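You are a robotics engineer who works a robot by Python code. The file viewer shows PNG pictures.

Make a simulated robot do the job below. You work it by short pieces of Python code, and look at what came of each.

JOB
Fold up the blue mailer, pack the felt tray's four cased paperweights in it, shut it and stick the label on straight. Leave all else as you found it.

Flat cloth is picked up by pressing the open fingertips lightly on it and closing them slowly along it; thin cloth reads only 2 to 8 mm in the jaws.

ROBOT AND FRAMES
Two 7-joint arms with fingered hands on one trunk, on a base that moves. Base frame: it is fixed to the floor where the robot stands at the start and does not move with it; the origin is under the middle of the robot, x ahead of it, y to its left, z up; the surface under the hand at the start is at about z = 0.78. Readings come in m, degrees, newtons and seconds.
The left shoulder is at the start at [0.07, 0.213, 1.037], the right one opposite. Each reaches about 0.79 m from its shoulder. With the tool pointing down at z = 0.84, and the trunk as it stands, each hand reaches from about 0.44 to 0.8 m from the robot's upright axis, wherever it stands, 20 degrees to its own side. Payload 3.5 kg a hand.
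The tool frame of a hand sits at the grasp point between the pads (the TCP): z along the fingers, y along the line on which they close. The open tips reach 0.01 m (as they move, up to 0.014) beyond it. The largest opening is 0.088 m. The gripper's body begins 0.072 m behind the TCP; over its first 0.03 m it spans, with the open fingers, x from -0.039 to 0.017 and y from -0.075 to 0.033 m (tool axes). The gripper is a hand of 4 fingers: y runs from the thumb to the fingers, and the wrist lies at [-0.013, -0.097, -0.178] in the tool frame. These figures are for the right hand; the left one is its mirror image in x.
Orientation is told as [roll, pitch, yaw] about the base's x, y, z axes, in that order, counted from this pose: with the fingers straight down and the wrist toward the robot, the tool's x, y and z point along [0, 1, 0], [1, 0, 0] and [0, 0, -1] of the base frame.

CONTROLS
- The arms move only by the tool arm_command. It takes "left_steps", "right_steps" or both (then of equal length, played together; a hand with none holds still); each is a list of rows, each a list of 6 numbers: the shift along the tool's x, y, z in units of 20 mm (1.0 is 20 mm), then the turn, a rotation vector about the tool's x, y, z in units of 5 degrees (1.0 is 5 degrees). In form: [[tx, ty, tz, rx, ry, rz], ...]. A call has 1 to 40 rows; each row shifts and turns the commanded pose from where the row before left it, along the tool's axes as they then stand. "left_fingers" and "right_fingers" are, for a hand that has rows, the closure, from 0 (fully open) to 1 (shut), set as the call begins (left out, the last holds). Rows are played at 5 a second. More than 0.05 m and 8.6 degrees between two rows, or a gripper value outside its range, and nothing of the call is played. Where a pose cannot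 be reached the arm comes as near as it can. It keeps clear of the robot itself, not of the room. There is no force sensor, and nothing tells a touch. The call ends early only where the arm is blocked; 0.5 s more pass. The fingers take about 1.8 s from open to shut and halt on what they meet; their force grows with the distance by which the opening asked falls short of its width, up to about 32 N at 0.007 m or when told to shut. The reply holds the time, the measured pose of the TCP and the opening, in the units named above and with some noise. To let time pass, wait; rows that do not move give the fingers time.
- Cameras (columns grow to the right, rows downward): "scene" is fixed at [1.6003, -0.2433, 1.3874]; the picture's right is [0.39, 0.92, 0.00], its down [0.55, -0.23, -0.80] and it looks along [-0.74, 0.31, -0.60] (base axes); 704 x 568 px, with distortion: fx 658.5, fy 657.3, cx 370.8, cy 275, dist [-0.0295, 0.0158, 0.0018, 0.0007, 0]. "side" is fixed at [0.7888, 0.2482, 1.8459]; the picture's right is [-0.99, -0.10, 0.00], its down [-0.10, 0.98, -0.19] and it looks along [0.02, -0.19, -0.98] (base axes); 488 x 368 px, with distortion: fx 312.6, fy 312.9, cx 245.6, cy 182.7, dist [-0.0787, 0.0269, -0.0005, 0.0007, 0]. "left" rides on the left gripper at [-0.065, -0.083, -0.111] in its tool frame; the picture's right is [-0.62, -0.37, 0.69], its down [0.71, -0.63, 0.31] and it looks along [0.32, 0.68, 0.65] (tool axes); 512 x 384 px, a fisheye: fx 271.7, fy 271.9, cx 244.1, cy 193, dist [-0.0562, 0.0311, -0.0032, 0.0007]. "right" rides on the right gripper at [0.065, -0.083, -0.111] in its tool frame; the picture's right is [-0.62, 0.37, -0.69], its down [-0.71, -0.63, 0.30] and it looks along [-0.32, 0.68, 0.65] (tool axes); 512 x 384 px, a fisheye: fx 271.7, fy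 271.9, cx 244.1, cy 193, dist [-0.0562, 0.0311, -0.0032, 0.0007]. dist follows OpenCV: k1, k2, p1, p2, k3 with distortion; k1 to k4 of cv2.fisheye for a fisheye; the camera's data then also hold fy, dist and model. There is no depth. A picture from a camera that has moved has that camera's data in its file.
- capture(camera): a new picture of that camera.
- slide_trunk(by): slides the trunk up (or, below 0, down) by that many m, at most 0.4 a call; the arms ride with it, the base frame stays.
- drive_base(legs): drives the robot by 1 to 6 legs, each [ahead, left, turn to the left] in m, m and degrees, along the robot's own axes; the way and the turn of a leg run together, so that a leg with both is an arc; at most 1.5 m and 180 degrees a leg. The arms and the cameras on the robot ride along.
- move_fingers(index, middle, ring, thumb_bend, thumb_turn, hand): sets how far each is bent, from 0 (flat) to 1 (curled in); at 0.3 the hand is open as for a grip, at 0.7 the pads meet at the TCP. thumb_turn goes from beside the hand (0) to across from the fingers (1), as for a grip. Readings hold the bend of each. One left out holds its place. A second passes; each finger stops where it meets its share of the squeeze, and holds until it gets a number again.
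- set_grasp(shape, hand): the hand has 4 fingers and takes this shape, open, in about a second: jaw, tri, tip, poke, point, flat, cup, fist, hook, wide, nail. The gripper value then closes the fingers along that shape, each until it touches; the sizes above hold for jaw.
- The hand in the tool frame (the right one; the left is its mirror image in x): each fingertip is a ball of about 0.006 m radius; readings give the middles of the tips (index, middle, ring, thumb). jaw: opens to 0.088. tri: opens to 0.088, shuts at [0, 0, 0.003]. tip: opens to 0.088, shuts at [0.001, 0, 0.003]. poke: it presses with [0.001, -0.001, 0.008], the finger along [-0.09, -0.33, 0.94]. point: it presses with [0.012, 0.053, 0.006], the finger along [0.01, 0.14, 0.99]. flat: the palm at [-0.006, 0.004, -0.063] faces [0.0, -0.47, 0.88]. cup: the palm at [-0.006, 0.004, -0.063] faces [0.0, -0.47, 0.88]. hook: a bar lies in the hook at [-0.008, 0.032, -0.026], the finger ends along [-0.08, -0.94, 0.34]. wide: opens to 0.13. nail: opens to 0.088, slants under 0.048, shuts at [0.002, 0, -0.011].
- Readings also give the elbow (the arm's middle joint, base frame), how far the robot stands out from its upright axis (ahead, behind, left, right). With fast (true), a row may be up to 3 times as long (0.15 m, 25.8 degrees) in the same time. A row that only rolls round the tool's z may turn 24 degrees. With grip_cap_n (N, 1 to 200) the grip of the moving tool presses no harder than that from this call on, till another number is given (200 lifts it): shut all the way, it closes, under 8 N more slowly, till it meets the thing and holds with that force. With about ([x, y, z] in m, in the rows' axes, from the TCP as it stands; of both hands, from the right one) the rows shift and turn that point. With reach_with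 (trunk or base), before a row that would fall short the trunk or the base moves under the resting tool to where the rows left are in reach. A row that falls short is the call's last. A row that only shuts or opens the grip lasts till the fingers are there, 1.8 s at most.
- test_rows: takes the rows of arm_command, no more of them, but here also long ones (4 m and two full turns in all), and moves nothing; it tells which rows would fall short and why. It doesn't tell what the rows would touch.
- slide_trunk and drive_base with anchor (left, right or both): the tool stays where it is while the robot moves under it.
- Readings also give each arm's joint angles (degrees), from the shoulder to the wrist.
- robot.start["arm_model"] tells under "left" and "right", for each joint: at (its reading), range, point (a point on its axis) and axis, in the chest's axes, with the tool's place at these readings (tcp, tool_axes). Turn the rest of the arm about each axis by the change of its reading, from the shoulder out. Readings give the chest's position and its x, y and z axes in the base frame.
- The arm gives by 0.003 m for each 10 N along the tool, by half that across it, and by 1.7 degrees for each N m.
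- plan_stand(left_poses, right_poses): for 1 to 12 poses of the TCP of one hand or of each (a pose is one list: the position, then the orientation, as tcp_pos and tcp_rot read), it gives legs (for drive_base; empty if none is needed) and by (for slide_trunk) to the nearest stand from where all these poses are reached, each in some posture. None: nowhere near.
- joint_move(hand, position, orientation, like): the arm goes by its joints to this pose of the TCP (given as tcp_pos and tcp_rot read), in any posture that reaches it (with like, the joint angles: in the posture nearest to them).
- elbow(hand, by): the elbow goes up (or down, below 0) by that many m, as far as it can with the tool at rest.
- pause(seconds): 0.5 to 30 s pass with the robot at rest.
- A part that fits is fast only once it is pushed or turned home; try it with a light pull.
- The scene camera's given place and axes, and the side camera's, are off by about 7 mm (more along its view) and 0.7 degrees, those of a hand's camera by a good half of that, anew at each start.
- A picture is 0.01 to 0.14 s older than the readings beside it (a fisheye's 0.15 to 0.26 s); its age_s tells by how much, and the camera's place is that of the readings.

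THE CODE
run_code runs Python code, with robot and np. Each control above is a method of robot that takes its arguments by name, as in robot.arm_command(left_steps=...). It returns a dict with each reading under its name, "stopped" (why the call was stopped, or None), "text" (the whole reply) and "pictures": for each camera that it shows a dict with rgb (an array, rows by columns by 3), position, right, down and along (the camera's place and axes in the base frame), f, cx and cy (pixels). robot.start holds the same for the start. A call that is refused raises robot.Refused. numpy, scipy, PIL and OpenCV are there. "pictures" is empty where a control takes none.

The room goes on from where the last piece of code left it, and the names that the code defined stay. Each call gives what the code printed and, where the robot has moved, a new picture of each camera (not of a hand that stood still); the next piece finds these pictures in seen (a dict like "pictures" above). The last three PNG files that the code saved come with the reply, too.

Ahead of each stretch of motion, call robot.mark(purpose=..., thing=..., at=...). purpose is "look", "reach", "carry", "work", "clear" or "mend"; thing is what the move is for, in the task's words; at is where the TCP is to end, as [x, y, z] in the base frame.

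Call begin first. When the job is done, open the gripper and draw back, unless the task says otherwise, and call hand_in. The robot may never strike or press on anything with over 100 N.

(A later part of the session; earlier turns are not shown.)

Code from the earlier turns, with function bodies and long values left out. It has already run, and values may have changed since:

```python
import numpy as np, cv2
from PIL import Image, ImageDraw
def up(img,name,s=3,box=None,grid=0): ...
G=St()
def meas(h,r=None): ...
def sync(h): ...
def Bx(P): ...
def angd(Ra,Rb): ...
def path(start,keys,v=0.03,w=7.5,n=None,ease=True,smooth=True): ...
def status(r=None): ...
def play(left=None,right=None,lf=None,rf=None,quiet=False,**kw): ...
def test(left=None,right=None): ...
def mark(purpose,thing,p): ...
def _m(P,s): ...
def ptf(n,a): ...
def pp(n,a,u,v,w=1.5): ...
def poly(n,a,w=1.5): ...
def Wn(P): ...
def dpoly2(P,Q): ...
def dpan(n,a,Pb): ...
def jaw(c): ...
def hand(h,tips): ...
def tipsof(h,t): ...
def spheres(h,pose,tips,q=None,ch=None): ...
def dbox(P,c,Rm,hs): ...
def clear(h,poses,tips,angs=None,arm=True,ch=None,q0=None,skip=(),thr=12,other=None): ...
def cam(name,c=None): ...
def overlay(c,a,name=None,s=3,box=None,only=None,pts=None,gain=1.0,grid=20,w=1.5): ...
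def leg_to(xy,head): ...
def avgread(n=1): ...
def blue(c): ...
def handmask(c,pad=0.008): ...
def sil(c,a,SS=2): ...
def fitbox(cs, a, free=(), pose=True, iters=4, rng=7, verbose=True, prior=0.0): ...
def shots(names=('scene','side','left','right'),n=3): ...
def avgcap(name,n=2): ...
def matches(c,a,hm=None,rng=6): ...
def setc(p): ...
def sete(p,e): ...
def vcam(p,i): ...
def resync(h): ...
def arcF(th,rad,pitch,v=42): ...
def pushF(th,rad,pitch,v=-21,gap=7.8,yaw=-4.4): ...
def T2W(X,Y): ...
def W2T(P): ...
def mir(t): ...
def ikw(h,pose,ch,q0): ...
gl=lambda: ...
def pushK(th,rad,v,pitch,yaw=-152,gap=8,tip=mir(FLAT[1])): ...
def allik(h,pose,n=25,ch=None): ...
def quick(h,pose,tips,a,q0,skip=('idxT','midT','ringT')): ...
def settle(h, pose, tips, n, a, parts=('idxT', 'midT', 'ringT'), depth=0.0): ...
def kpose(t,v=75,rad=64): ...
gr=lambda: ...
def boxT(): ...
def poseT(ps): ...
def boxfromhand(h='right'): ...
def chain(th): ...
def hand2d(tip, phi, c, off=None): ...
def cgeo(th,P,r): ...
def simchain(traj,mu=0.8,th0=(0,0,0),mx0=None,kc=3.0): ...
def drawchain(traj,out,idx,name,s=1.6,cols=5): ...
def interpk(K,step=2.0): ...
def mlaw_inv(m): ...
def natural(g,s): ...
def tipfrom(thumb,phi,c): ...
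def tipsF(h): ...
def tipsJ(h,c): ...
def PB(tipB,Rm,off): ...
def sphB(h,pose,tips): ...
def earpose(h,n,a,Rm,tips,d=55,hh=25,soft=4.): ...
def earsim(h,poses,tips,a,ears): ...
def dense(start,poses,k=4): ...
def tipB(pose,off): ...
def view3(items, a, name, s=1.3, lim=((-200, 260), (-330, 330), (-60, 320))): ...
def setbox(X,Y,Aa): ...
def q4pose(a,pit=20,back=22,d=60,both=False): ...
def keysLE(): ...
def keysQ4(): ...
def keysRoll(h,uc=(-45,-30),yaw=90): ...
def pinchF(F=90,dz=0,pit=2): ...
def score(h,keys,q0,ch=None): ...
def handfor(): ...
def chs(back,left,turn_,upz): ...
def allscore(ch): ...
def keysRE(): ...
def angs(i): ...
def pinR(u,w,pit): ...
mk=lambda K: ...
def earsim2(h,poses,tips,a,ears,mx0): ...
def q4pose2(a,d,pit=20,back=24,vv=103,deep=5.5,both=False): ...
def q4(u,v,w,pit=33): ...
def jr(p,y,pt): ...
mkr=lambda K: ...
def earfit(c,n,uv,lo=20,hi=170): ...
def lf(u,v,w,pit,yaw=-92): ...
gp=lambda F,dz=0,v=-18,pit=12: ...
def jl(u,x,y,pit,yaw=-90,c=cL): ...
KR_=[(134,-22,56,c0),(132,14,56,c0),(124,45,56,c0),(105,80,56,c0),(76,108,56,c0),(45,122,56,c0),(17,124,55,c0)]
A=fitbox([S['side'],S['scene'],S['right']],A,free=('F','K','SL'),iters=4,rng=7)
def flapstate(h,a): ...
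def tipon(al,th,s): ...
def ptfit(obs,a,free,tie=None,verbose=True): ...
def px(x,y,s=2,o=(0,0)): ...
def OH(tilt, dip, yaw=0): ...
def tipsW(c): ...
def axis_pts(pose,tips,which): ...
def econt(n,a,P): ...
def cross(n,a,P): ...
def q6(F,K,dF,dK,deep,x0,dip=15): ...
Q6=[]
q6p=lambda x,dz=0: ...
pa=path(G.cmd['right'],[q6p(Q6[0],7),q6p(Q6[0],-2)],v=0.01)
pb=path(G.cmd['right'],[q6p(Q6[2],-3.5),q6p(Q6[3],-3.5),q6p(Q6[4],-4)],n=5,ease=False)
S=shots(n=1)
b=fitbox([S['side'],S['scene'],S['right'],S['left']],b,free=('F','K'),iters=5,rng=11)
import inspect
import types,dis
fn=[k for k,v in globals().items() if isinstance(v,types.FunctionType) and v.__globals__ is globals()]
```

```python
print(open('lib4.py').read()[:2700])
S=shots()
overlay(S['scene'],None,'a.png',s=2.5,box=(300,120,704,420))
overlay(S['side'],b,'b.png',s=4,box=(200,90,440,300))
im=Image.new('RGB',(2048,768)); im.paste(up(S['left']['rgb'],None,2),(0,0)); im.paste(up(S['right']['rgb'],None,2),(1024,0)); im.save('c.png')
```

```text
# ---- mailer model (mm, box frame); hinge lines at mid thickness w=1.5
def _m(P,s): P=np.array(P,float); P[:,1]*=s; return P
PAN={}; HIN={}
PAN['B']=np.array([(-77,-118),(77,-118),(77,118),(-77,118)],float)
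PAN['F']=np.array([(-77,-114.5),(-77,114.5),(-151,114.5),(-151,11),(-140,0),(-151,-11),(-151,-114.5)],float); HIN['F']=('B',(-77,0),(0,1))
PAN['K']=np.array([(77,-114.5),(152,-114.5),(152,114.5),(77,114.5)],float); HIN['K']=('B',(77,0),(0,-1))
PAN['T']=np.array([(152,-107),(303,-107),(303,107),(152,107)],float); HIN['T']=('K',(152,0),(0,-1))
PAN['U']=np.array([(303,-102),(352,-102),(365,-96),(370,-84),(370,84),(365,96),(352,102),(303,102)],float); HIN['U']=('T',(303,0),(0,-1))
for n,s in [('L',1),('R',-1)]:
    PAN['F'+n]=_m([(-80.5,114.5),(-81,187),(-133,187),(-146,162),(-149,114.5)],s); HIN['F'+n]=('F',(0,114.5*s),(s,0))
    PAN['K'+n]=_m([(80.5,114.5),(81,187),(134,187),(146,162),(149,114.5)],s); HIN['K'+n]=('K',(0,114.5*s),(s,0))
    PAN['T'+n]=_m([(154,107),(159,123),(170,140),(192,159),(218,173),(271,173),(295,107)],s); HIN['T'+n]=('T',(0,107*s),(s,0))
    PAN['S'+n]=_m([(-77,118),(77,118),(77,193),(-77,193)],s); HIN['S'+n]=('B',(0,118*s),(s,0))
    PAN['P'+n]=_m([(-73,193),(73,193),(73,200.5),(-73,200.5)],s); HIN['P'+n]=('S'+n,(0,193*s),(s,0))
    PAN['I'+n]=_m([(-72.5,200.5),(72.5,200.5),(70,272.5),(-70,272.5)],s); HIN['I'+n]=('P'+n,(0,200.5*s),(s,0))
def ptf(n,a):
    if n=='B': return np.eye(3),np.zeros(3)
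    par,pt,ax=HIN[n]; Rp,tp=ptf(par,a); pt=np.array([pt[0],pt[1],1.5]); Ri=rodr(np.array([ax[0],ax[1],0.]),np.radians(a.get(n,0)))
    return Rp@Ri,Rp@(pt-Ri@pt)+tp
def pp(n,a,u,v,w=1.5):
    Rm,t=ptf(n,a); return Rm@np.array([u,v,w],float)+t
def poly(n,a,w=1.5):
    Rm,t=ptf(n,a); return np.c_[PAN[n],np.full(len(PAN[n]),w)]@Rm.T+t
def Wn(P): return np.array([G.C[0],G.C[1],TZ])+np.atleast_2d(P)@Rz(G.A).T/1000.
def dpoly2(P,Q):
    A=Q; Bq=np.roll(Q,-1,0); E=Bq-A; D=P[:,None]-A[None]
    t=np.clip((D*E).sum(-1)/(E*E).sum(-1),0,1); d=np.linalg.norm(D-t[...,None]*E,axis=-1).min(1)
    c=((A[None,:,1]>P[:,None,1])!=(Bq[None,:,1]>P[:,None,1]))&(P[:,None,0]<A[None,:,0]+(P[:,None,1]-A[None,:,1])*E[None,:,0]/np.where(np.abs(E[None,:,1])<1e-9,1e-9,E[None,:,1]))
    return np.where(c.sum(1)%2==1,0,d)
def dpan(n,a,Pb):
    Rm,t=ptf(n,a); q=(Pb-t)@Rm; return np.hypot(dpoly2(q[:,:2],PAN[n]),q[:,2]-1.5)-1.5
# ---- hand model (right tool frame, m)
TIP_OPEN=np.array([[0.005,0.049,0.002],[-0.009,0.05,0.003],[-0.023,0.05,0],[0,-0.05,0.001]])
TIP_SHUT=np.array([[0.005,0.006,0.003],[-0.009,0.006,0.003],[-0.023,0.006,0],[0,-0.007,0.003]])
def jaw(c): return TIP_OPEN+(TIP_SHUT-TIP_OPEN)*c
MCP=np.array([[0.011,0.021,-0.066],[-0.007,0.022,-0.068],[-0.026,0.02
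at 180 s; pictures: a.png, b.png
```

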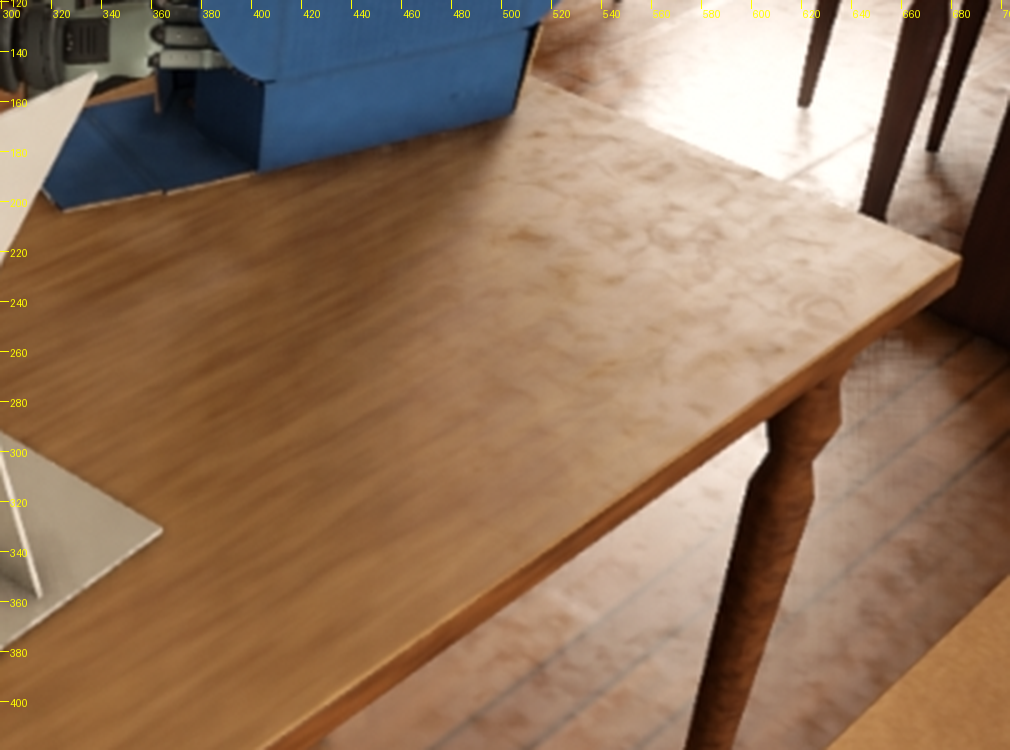

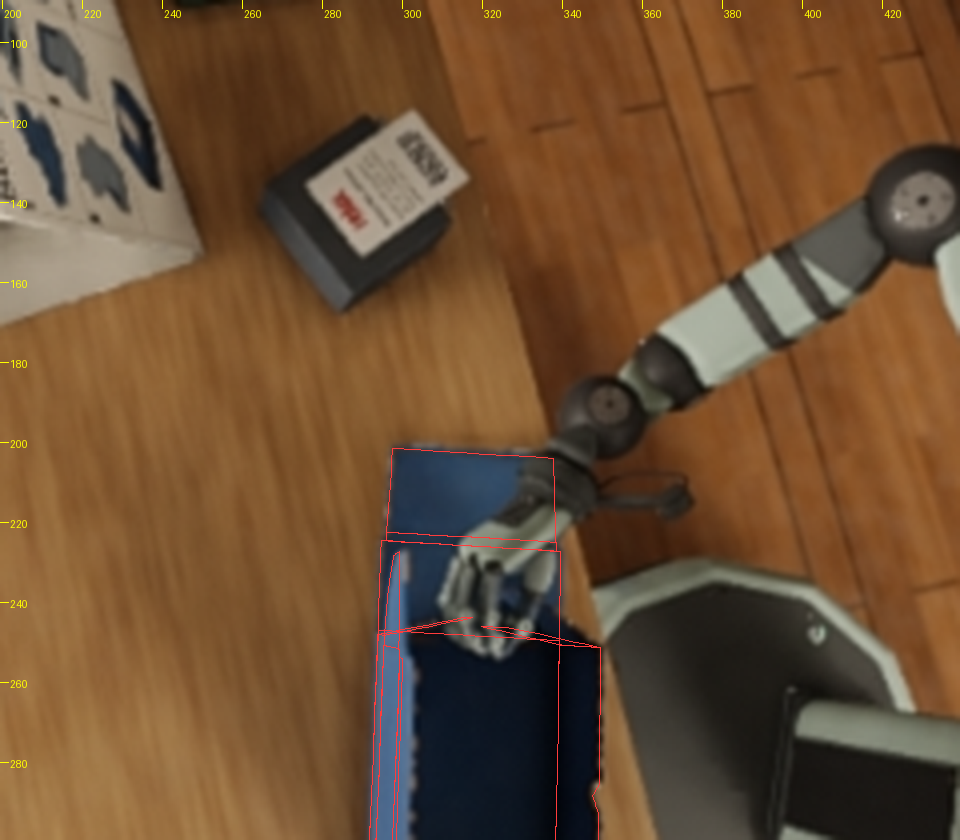

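View c.png

```text
The path c.png is not an absolute path, it should start with `/`. Maybe you meant /c.png?
```

```python
import os; print(os.getcwd())
overlay(S['scene'],None,'a.png',s=2,gain=1.2)
overlay(S['side'],None,'b.png',s=5,box=(250,190,420,368),gain=1.8)
im=Image.new('RGB',(1024,1536)); im.paste(overlay(S['left'],None,None,2,gain=1.5),(0,0)); im.paste(overlay(S['right'],None,None,2,gain=1.5),(0,768)); im.save('c2.png')
```

```text
/workdir/runs/start0
at 180 s; pictures: a.png, b.png, c2.png
```

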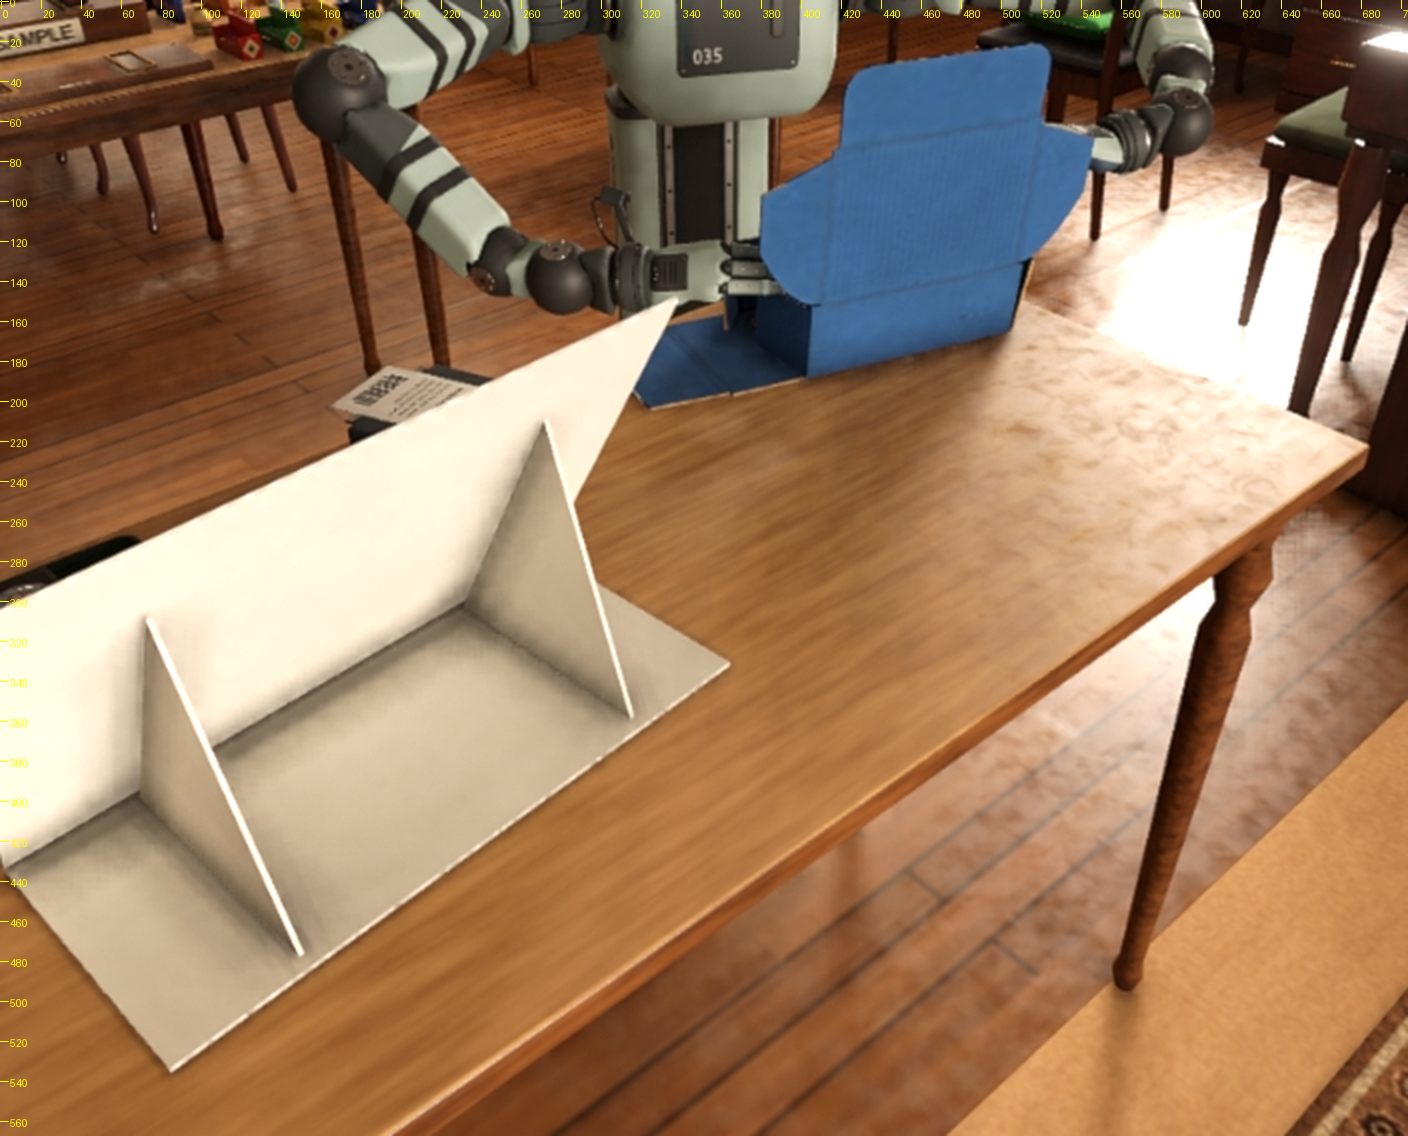

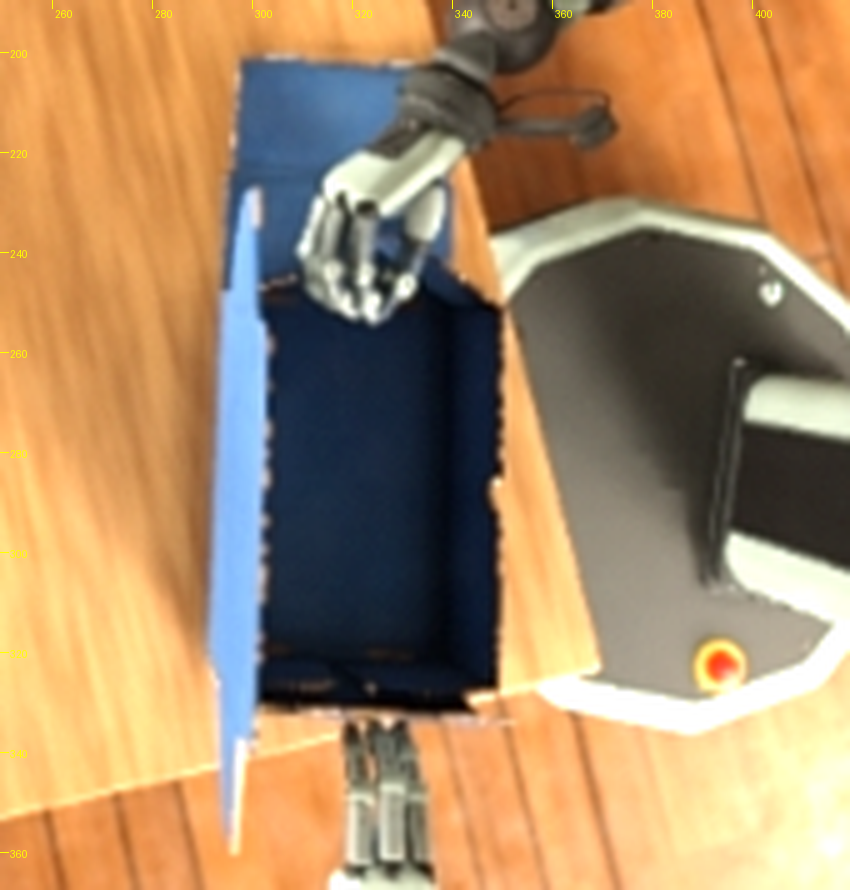

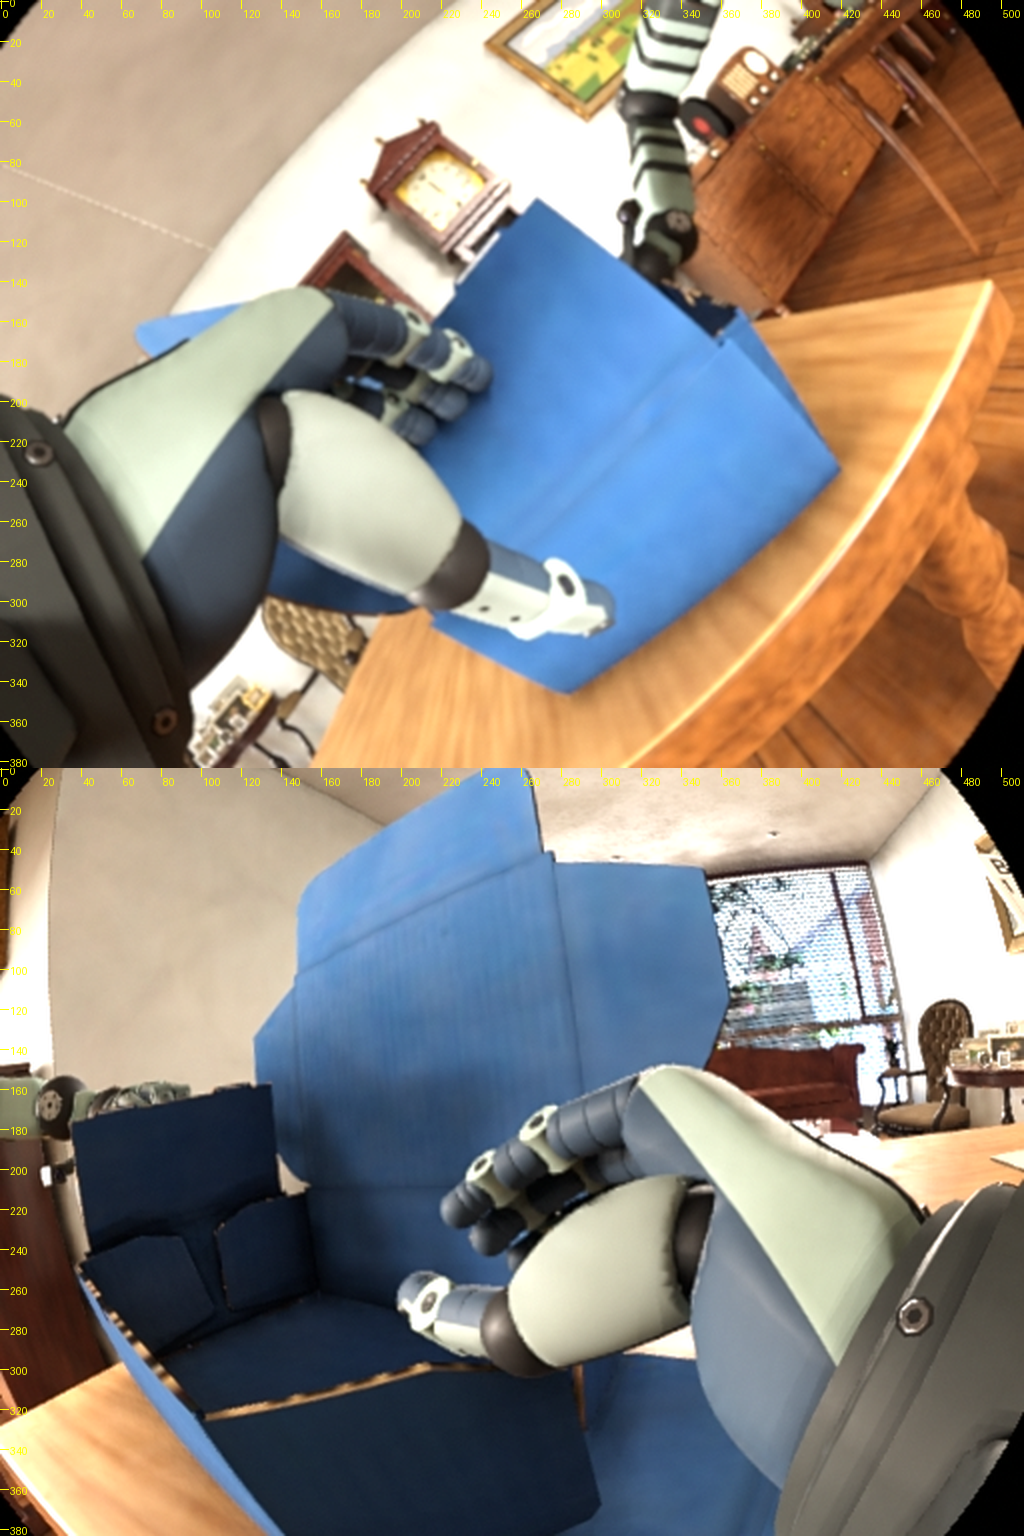

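```python
def gam(c,g=0.55,gain=1.0):
    c=dict(c); c['rgb']=(255*np.clip(c['rgb']/255.*gain,0,1)**g).astype(np.uint8); return c
A=dict(b); A['FR']=62
overlay(gam(S['right']),None,'a.png',s=6,box=(20,145,190,300),grid=10)
overlay(gam(S['right']),A,'b.png',s=3,box=(0,130,400,384),only=['F','FR','KR','FL','KL','SL','PL','IL','K'])
P,r,N=sphB('right',meas('right'),G.last['right_fingertips'])
for n in sorted(set(N)):
    m=N==n; print(n,'low %.1f'%(P[m,2]-r[m]).min(),{k:round(float((dpan(k,A,P[m])-r[m]).min()),1) for k in ['FR','KR','TR','K','F']})
P,r,N=spheres('right',meas('right'),G.last['right_fingertips'],G.last['right_joint angles']); print(np.round(Bx(P[N=='arm'])), r[N=='arm'])
for r_ in G.log[-8:]:
    print(r_['time_s'],np.round(Bx(np.array(r_['right_tcp_pos'])),1),r_['right_tcp_rot'],r_['right_bend'],r_['chest position'])
```

```text
brk low 82.3 {'FR': 96.9, 'KR': 129.9, 'TR': 172.6, 'K': 191.8, 'F': 111.4}
cam low 106.4 {'FR': 97.8, 'KR': 146.6, 'TR': 191.2, 'K': 211.1, 'F': 99.8}
idx low 86.7 {'FR': 43.6, 'KR': 24.7, 'TR': 61.6, 'K': 69.0, 'F': 87.4}
idxT low 83.4 {'FR': 45.7, 'KR': 27.9, 'TR': 74.1, 'K': 74.3, 'F': 84.7}
mid low 74.6 {'FR': 42.0, 'KR': 9.3, 'TR': 51.1, 'K': 57.7, 'F': 94.5}
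midT low 71.4 {'FR': 44.9, 'KR': 16.0, 'TR': 64.6, 'K': 64.1, 'F': 91.8}
palm low 50.3 {'FR': 39.3, 'KR': 43.7, 'TR': 66.3, 'K': 85.0, 'F': 93.9}
ring low 65.3 {'FR': 44.4, 'KR': -4.5, 'TR': 44.3, 'K': 50.2, 'F': 102.6}
ringT low 62.9 {'FR': 46.7, 'KR': 6.0, 'TR': 56.3, 'K': 53.9, 'F': 99.9}
th low 68.6 {'FR': -0.4, 'KR': 25.7, 'TR': 93.3, 'K': 92.4, 'F': 58.7}
thT low 70.8 {'FR': 29.4, 'KR': 27.7, 'TR': 90.8, 'K': 90.1, 'F': 65.8}
thb low 67.6 {'FR': -1.0, 'KR': 34.6, 'TR': 91.9, 'K': 104.7, 'F': 58.3}
wrist low 27.6 {'FR': 70.3, 'KR': 99.2, 'TR': 137.1, 'K': 156.7, 'F': 101.8}
[[-118. -321.   73.]
 [-147. -342.   74.]
 [-183. -368.  108.]
 [-218. -394.  143.]
 [-254. -421.  177.]
 [-289. -447.  211.]] [0.044 0.048 0.05  0.055 0.055 0.06 ]
168.7 [-94.5  -7.2  48.1] [0.0, -12.4, 4.8] [0.71, 0.71, 0.72, 0.67, 1.0] [0.0622, 0.3705, 1.0332]
170.0 [-94.4  -7.2  48.1] [0.0, -12.4, 4.8] [0.71, 0.71, 0.72, 0.67, 1.0] [0.0624, 0.3707, 1.0332]
171.5 [-94.3  -7.4  48.2] [0.0, -12.4, 4.8] [0.71, 0.71, 0.72, 0.67, 1.0] [0.0624, 0.3707, 1.0332]
175.6 [   0.9 -107.8  113.1] [74.6, -9.8, 4.0] [0.27, 0.26, 0.24, 0.05, 0.98] [0.0633, 0.3695, 1.0363]
176.5 [   2.8 -100.2   94.3] [74.7, -11.2, 5.0] [0.18, 0.19, 0.17, 0.0, 1.0] [0.063, 0.3691, 1.0354]
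177.7 [  -2.6 -108.2   90.8] [73.9, -16.3, 6.7] [0.38, 0.38, 0.38, 0.35, 0.96] [0.0626, 0.3691, 1.0353]
178.6 [  -1.  -110.5   87.2] [74.1, -18.3, 6.9] [0.38, 0.39, 0.38, 0.4, 0.98] [0.0625, 0.3691, 1.0353]
179.9 [  -5.1 -112.4   79.5] [72.5, -27.3, 10.2] [0.65, 0.62, 0.59, 0.62, 1.0] [0.0624, 0.3686, 1.0358]
at 180 s; pictures: a.png, b.png
```

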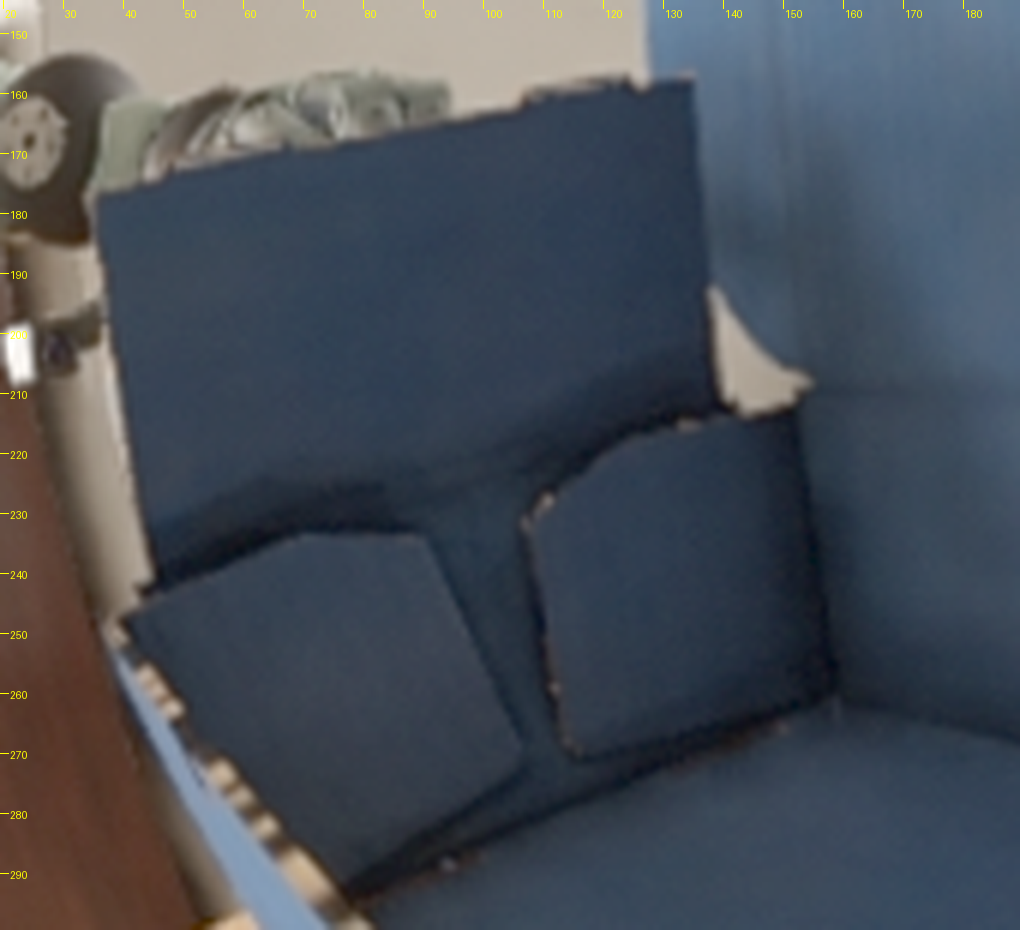

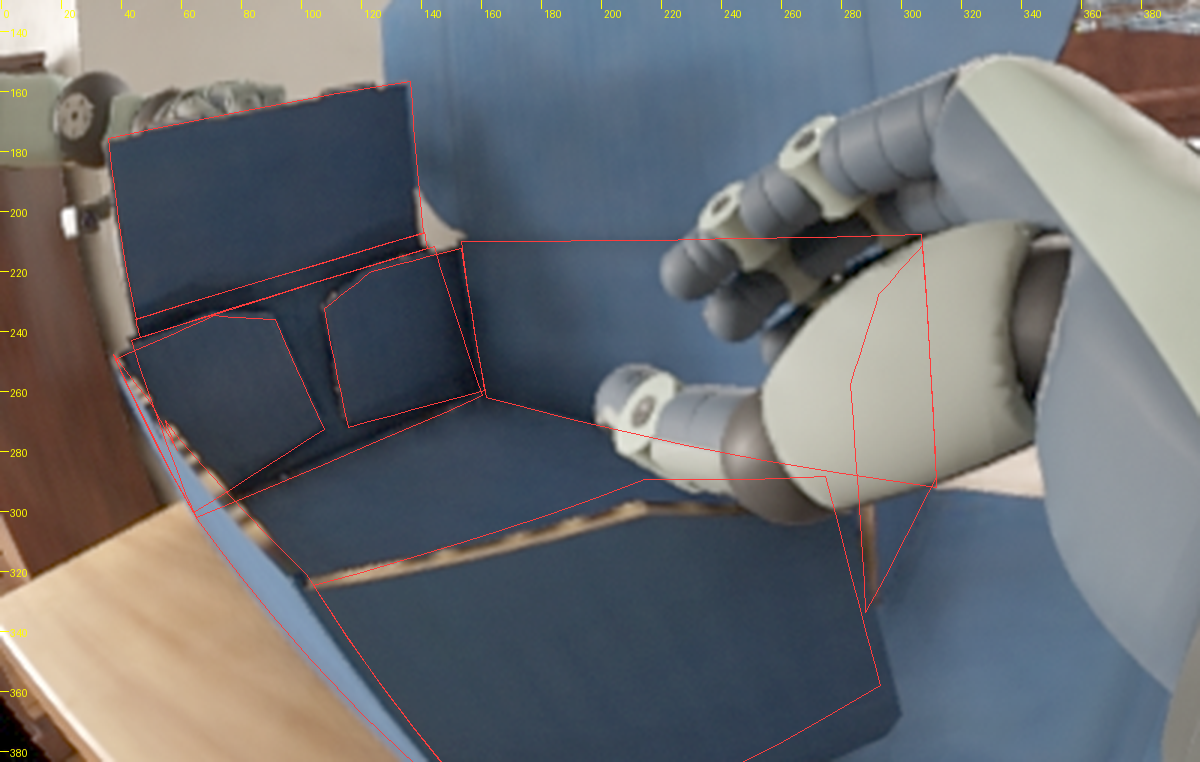

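```python
A['FR']=56
print([np.round(tipon(90,t,50),1) for t in (24,35,55,75,95,115,135)], np.round(tipon(82.3,24.4,42),1))
K1=[(8,127,44,0.17)]+[tuple(tipon(al,t,s))+(p,c) for al,t,s,p,c in [(89,35,47,46,0.3),(90,55,50,38,0.33),(90,75,50,30,0.33),(90,95,50,20,0.33)]]
K2=[tuple(tipfrom(np.array(th),p,c))+(p,c) for th,p,c in [((9.5,53),8,0.35),((9,48),3,0.5),((8.5,44),0,0.7),((7.5,42),0,0.85)]]
print(np.round(K1,1),np.round(K2,1))
tr=interpk(K1+K2,3.0); out=simchain(tr,mu=0.4,th0=(82,12,12),mx0=(100,35,35))
idx=list(np.linspace(0,len(tr)-1,15).astype(int)); drawchain(tr,out,idx,'a.png',s=1.3)
for i in idx: print(i,np.round(tr[i][0]),np.round(out[i][0]),out[i][1])
print(Bx(G.cmd['left'][0]),Bx(jl(0,8,127,44,c=0.17)[0]))
```

```text
[array([-15. , 132.6]), array([-24.8, 128.9]), array([-40.1, 118. ]), array([-50.9, 102.6]), array([-56. ,  84.7]), array([-54.8,  66.2]), array([-47.6,  49.3])] [  4.6 125.7]
[[  8.  127.   44.    0.2]
 [-20.9 126.8  46.    0.3]
 [-40.1 118.   38.    0.3]
 [-50.9 102.6  30.    0.3]
 [-56.   84.7  20.    0.3]] [[-59.6  61.4   8.    0.4]
 [-47.5  50.    3.    0.5]
 [-30.6  43.4   0.    0.7]
 [-18.6  41.7   0.    0.8]]
0 [  8. 127.] [74. 21. 19.] [(np.str_('midT'), 2, 47, np.float64(0.8))]
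3 [ -1. 127.] [77. 21. 20.] [(np.str_('midT'), 2, 47, np.float64(0.8))]
7 [-13. 127.] [81. 23. 21.] [(np.str_('midT'), 2, 49, np.float64(1.0))]
11 [-25. 126.] [85. 24. 23.] [(np.str_('midT'), 2, 52, np.float64(1.1))]
15 [-36. 121.] [88. 27. 25.] [(np.str_('midT'), 2, 51, np.float64(1.3))]
18 [-43. 116.] [90. 30. 28.] [(np.str_('midT'), 2, 50, np.float64(1.6))]
22 [-50. 106.] [91. 36. 33.] [(np.str_('midT'), 2, 49, np.float64(2.1))]
26 [-54.  95.] [92. 44. 37.] [(np.str_('midT'), 2, 47, np.float64(2.5))]
30 [-56.  83.] [93. 50. 42.] [(np.str_('midT'), 2, 46, np.float64(2.9))]
34 [-59.  70.] [96. 57. 47.] [(np.str_('midT'), 2, 44, np.float64(3.3))]
37 [-60.  62.] [93. 62. 52.] [(np.str_('midT'), 2, 52, np.float64(3.0))]
41 [-53.  53.] [87. 65. 63.] [(np.str_('midT'), 2, 56, np.float64(3.1)), (np.str_('th'), 0, 65, np.float64(0.4)), (np.str_('th'), 0, 57, np.float64(1.2)), (np.str_('thT'), 0, 48, np.float64(1.9))]
45 [-42.  47.] [87. 70. 70.] [(np.str_('midT'), 2, 50, np.float64(3.8)), (np.str_('th'), 0, 62, np.float64(0.2)), (np.str_('th'), 0, 54, np.float64(1.7)), (np.str_('thT'), 0, 45, np.float64(3.2))]
49 [-30.  43.] [87. 75. 78.] [(np.str_('midT'), 2, 45, np.float64(4.6)), (np.str_('th'), 0, 51, np.float64(2.1)), (np.str_('thT'), 0, 43, np.float64(4.8))]
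53 [-19.  42.] [87. 81. 87.] [(np.str_('midT'), 2, 39, np.float64(5.8)), (np.str_('th'), 0, 49, np.float64(2.3)), (np.str_('thT'), 0, 41, np.float64(7.0))]
[ -6.39288591 159.40615291 101.8952176 ] [ -9.         158.67030342  99.62114549]
at 180 s; pictures: a.png
```

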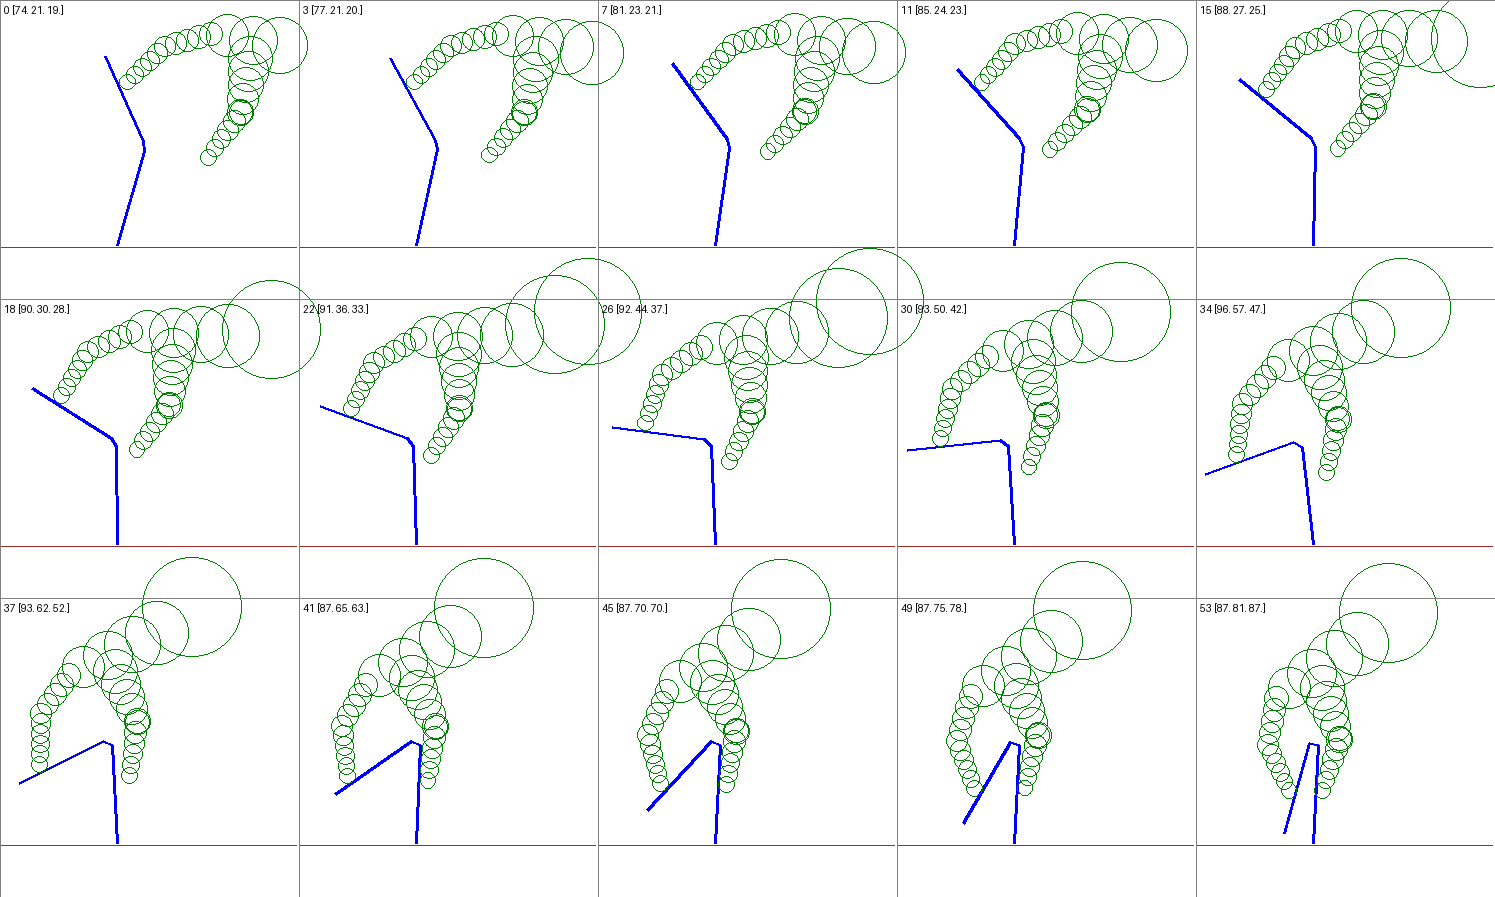

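```python
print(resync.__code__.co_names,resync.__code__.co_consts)
sync('left')
keys=[jl(0,x,y,p,c=c) for x,y,p,c in K1[1:]]
PL1=path(G.cmd['left'],keys,v=0.012,w=4)
print(len(PL1))
clear('left',PL1,tipsJ('left',0.33),A,skip=('SL','PL','IL'),other=spheres('right',meas('right'),G.last['right_fingertips']))
test(left=PL1)
```

```text
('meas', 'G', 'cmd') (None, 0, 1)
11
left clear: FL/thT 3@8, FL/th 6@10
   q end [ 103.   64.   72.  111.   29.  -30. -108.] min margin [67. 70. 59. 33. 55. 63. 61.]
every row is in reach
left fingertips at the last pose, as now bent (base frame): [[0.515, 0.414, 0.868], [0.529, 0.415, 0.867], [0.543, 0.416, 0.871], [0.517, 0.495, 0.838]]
at 180 s; pictures: scene, side
```

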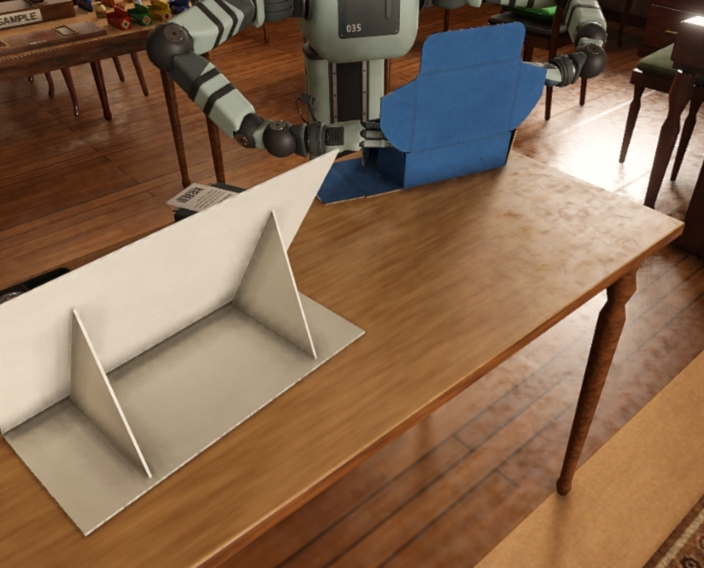

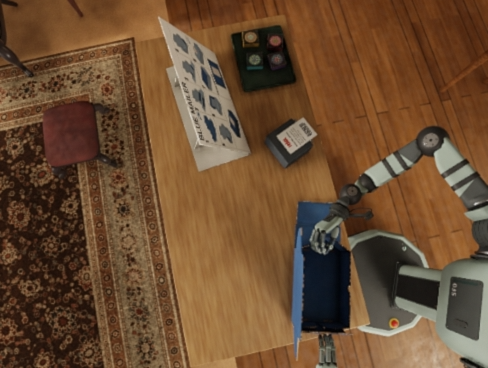

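```python
mark('work','blue mailer: left side wall',PL1[-1])
play(left=PL1,lf=0.33)
S=shots()
a2=dict(A); a2.update(SL=91,PL=50,IL=44,FL=90,KL=90)
overlay(gam(S['right']),None,'a.png',s=3.2,box=(0,130,330,384),grid=10)
overlay(S['left'],a2,'b.png',s=2,only=['SL','PL','IL','F'],gain=1.3)
overlay(gam(S['side'],0.6),a2,'c.png',s=5,box=(260,200,400,368))
```

```text
left B [-9.6 96.5 76.6] err mm [-0.6  0.1  1.2] deg 0.4 jaw gap 0.0596 bend [0.43, 0.42, 0.43, 0.44, 0.99] q [90.9, 65.5, 88.8, 111.7, 37.4, -28.7, -110.6]
    tips B [[-14.2, 61.9, 84.9], [0.3, 60.7, 85.4], [13.5, 62.5, 89.3], [-9.8, 130.4, 62.2]]
right B [  -6.  -112.6   78. ] err mm [ 0.5 -2.   4.8] deg 0.8 wide gap 0.0209 bend [0.61, 0.61, 0.6, 0.61, 1.0] q [80.8, 55.8, 58.8, 103.3, -35.7, -22.0, -44.9]
    tips B [[6.1, -106.7, 89.0], [12.8, -110.7, 76.5], [21.0, -116.4, 67.4], [-20.2, -112.5, 68.8]]
t 182.8 stopped None chest [0.0626, 0.3687, 1.0352]
at 183 s; pictures: scene, right, left, side, a.png, b.png, c.png
```

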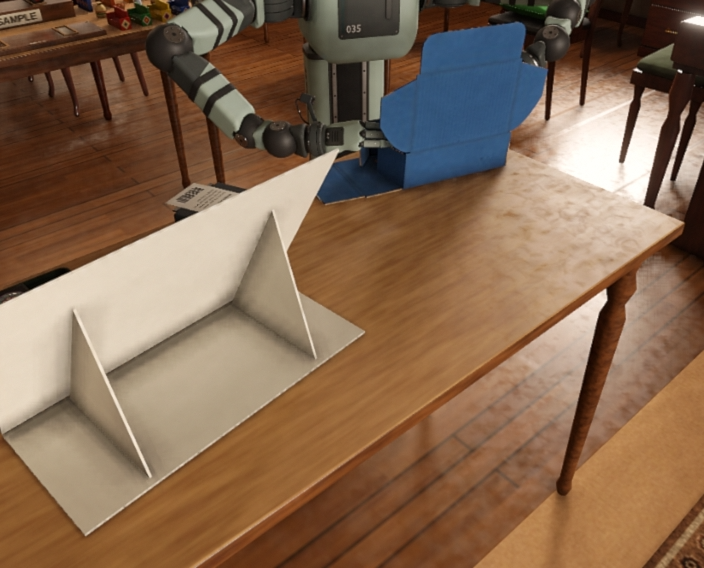

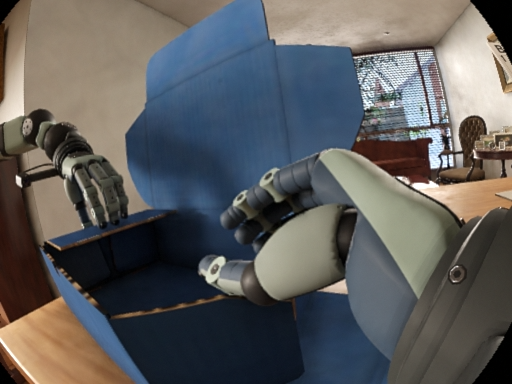

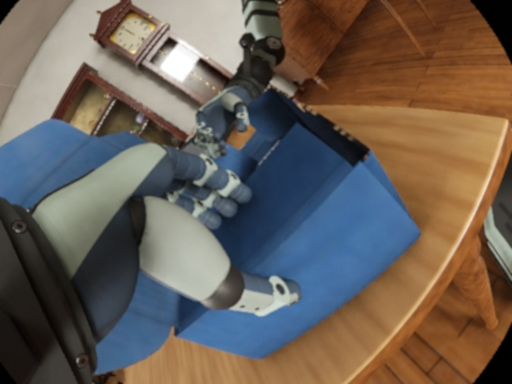

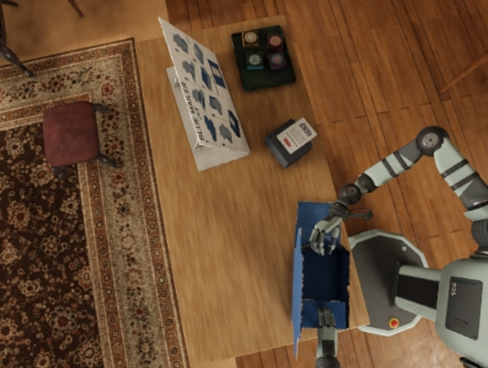

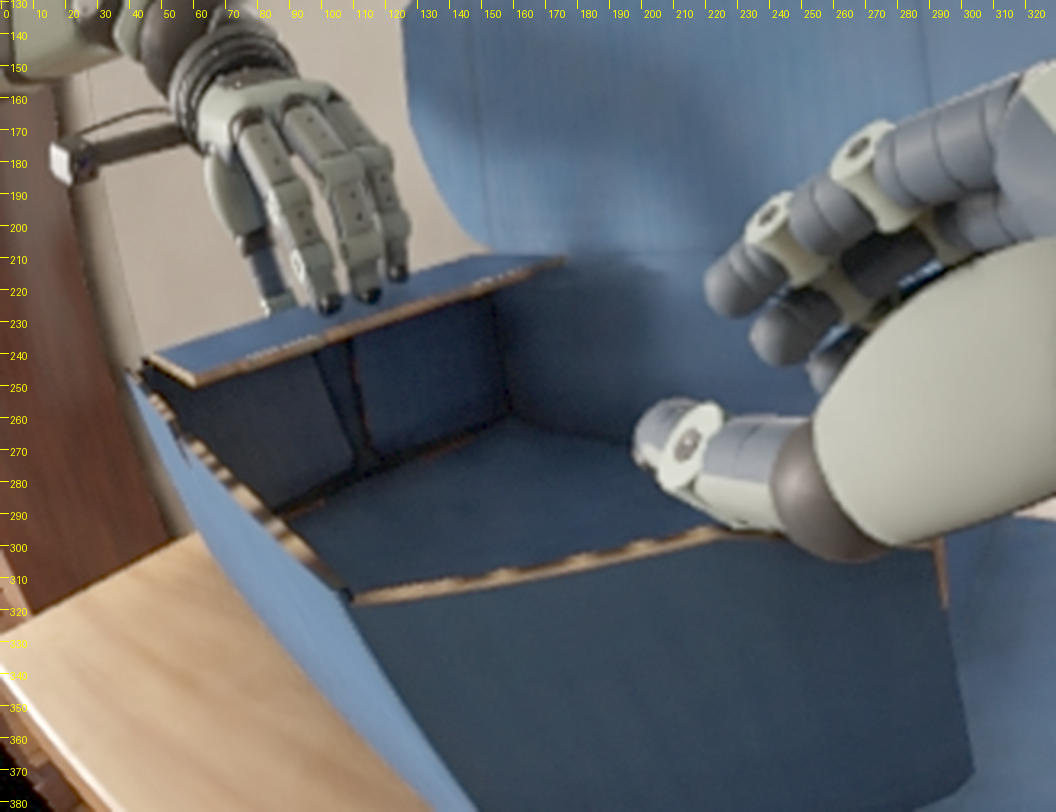

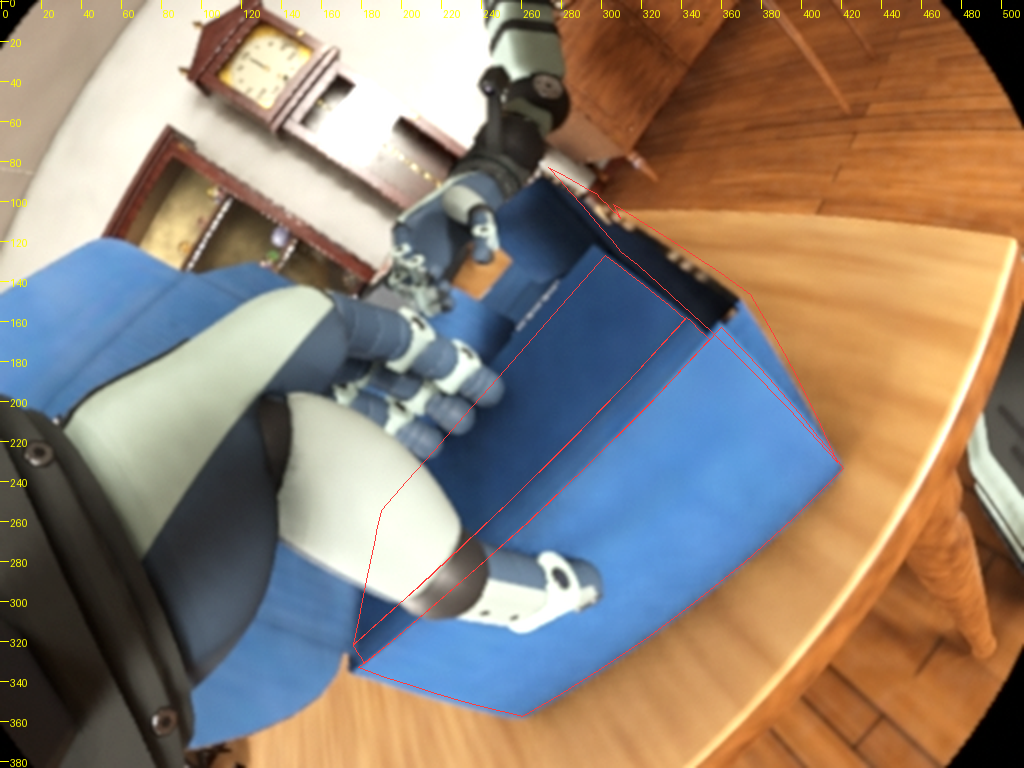

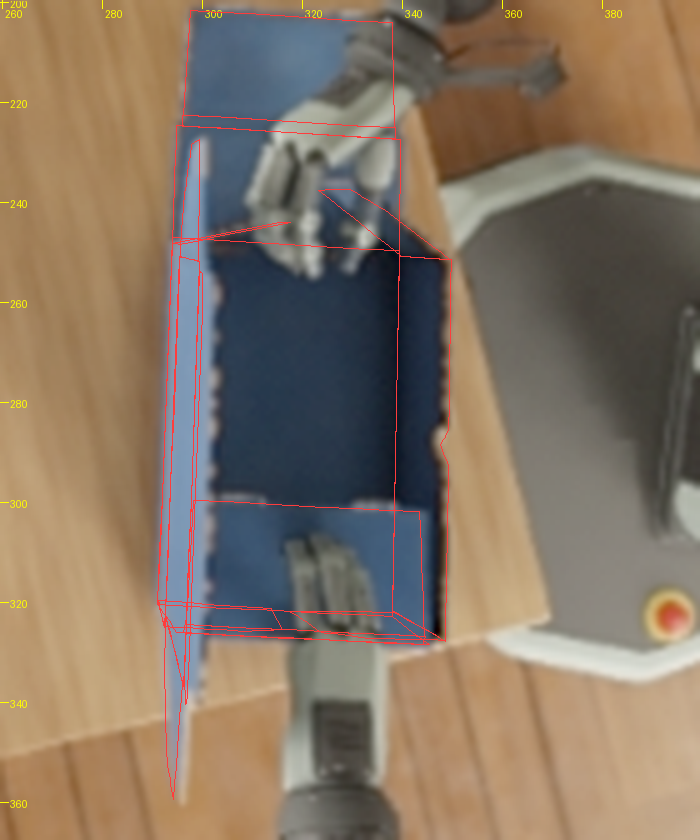

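```python
a3=fitbox([S['left'],S['right'],S['side'],S['scene']],a2,free=('F','K','SL','FR'),iters=3,rng=6)
def sz_(x,y): return np.array([x/3.2-.5,y/3.2+130-.5])
obs=[(S['right'],'IL',(-70,272.5,1.5),sz_(192,381)),(S['right'],'IL',(70,272.5,1.5),sz_(566,260)),(S['left'],'IL',(-70,272.5,0),px(594,246))]
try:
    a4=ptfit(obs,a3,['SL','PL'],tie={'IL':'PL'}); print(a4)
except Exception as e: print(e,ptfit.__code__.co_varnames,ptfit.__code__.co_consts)
```

```text
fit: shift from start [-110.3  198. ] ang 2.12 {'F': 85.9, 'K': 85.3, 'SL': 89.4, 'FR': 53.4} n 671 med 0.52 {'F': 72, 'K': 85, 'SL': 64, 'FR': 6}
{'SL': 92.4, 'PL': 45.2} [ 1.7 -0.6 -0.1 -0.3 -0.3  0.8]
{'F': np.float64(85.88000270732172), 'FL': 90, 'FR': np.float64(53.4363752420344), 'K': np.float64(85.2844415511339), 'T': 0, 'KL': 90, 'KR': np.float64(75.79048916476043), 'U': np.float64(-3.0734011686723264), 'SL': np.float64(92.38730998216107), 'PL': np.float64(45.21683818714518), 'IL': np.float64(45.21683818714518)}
at 183 s; pictures: none, as the robot has not moved
```

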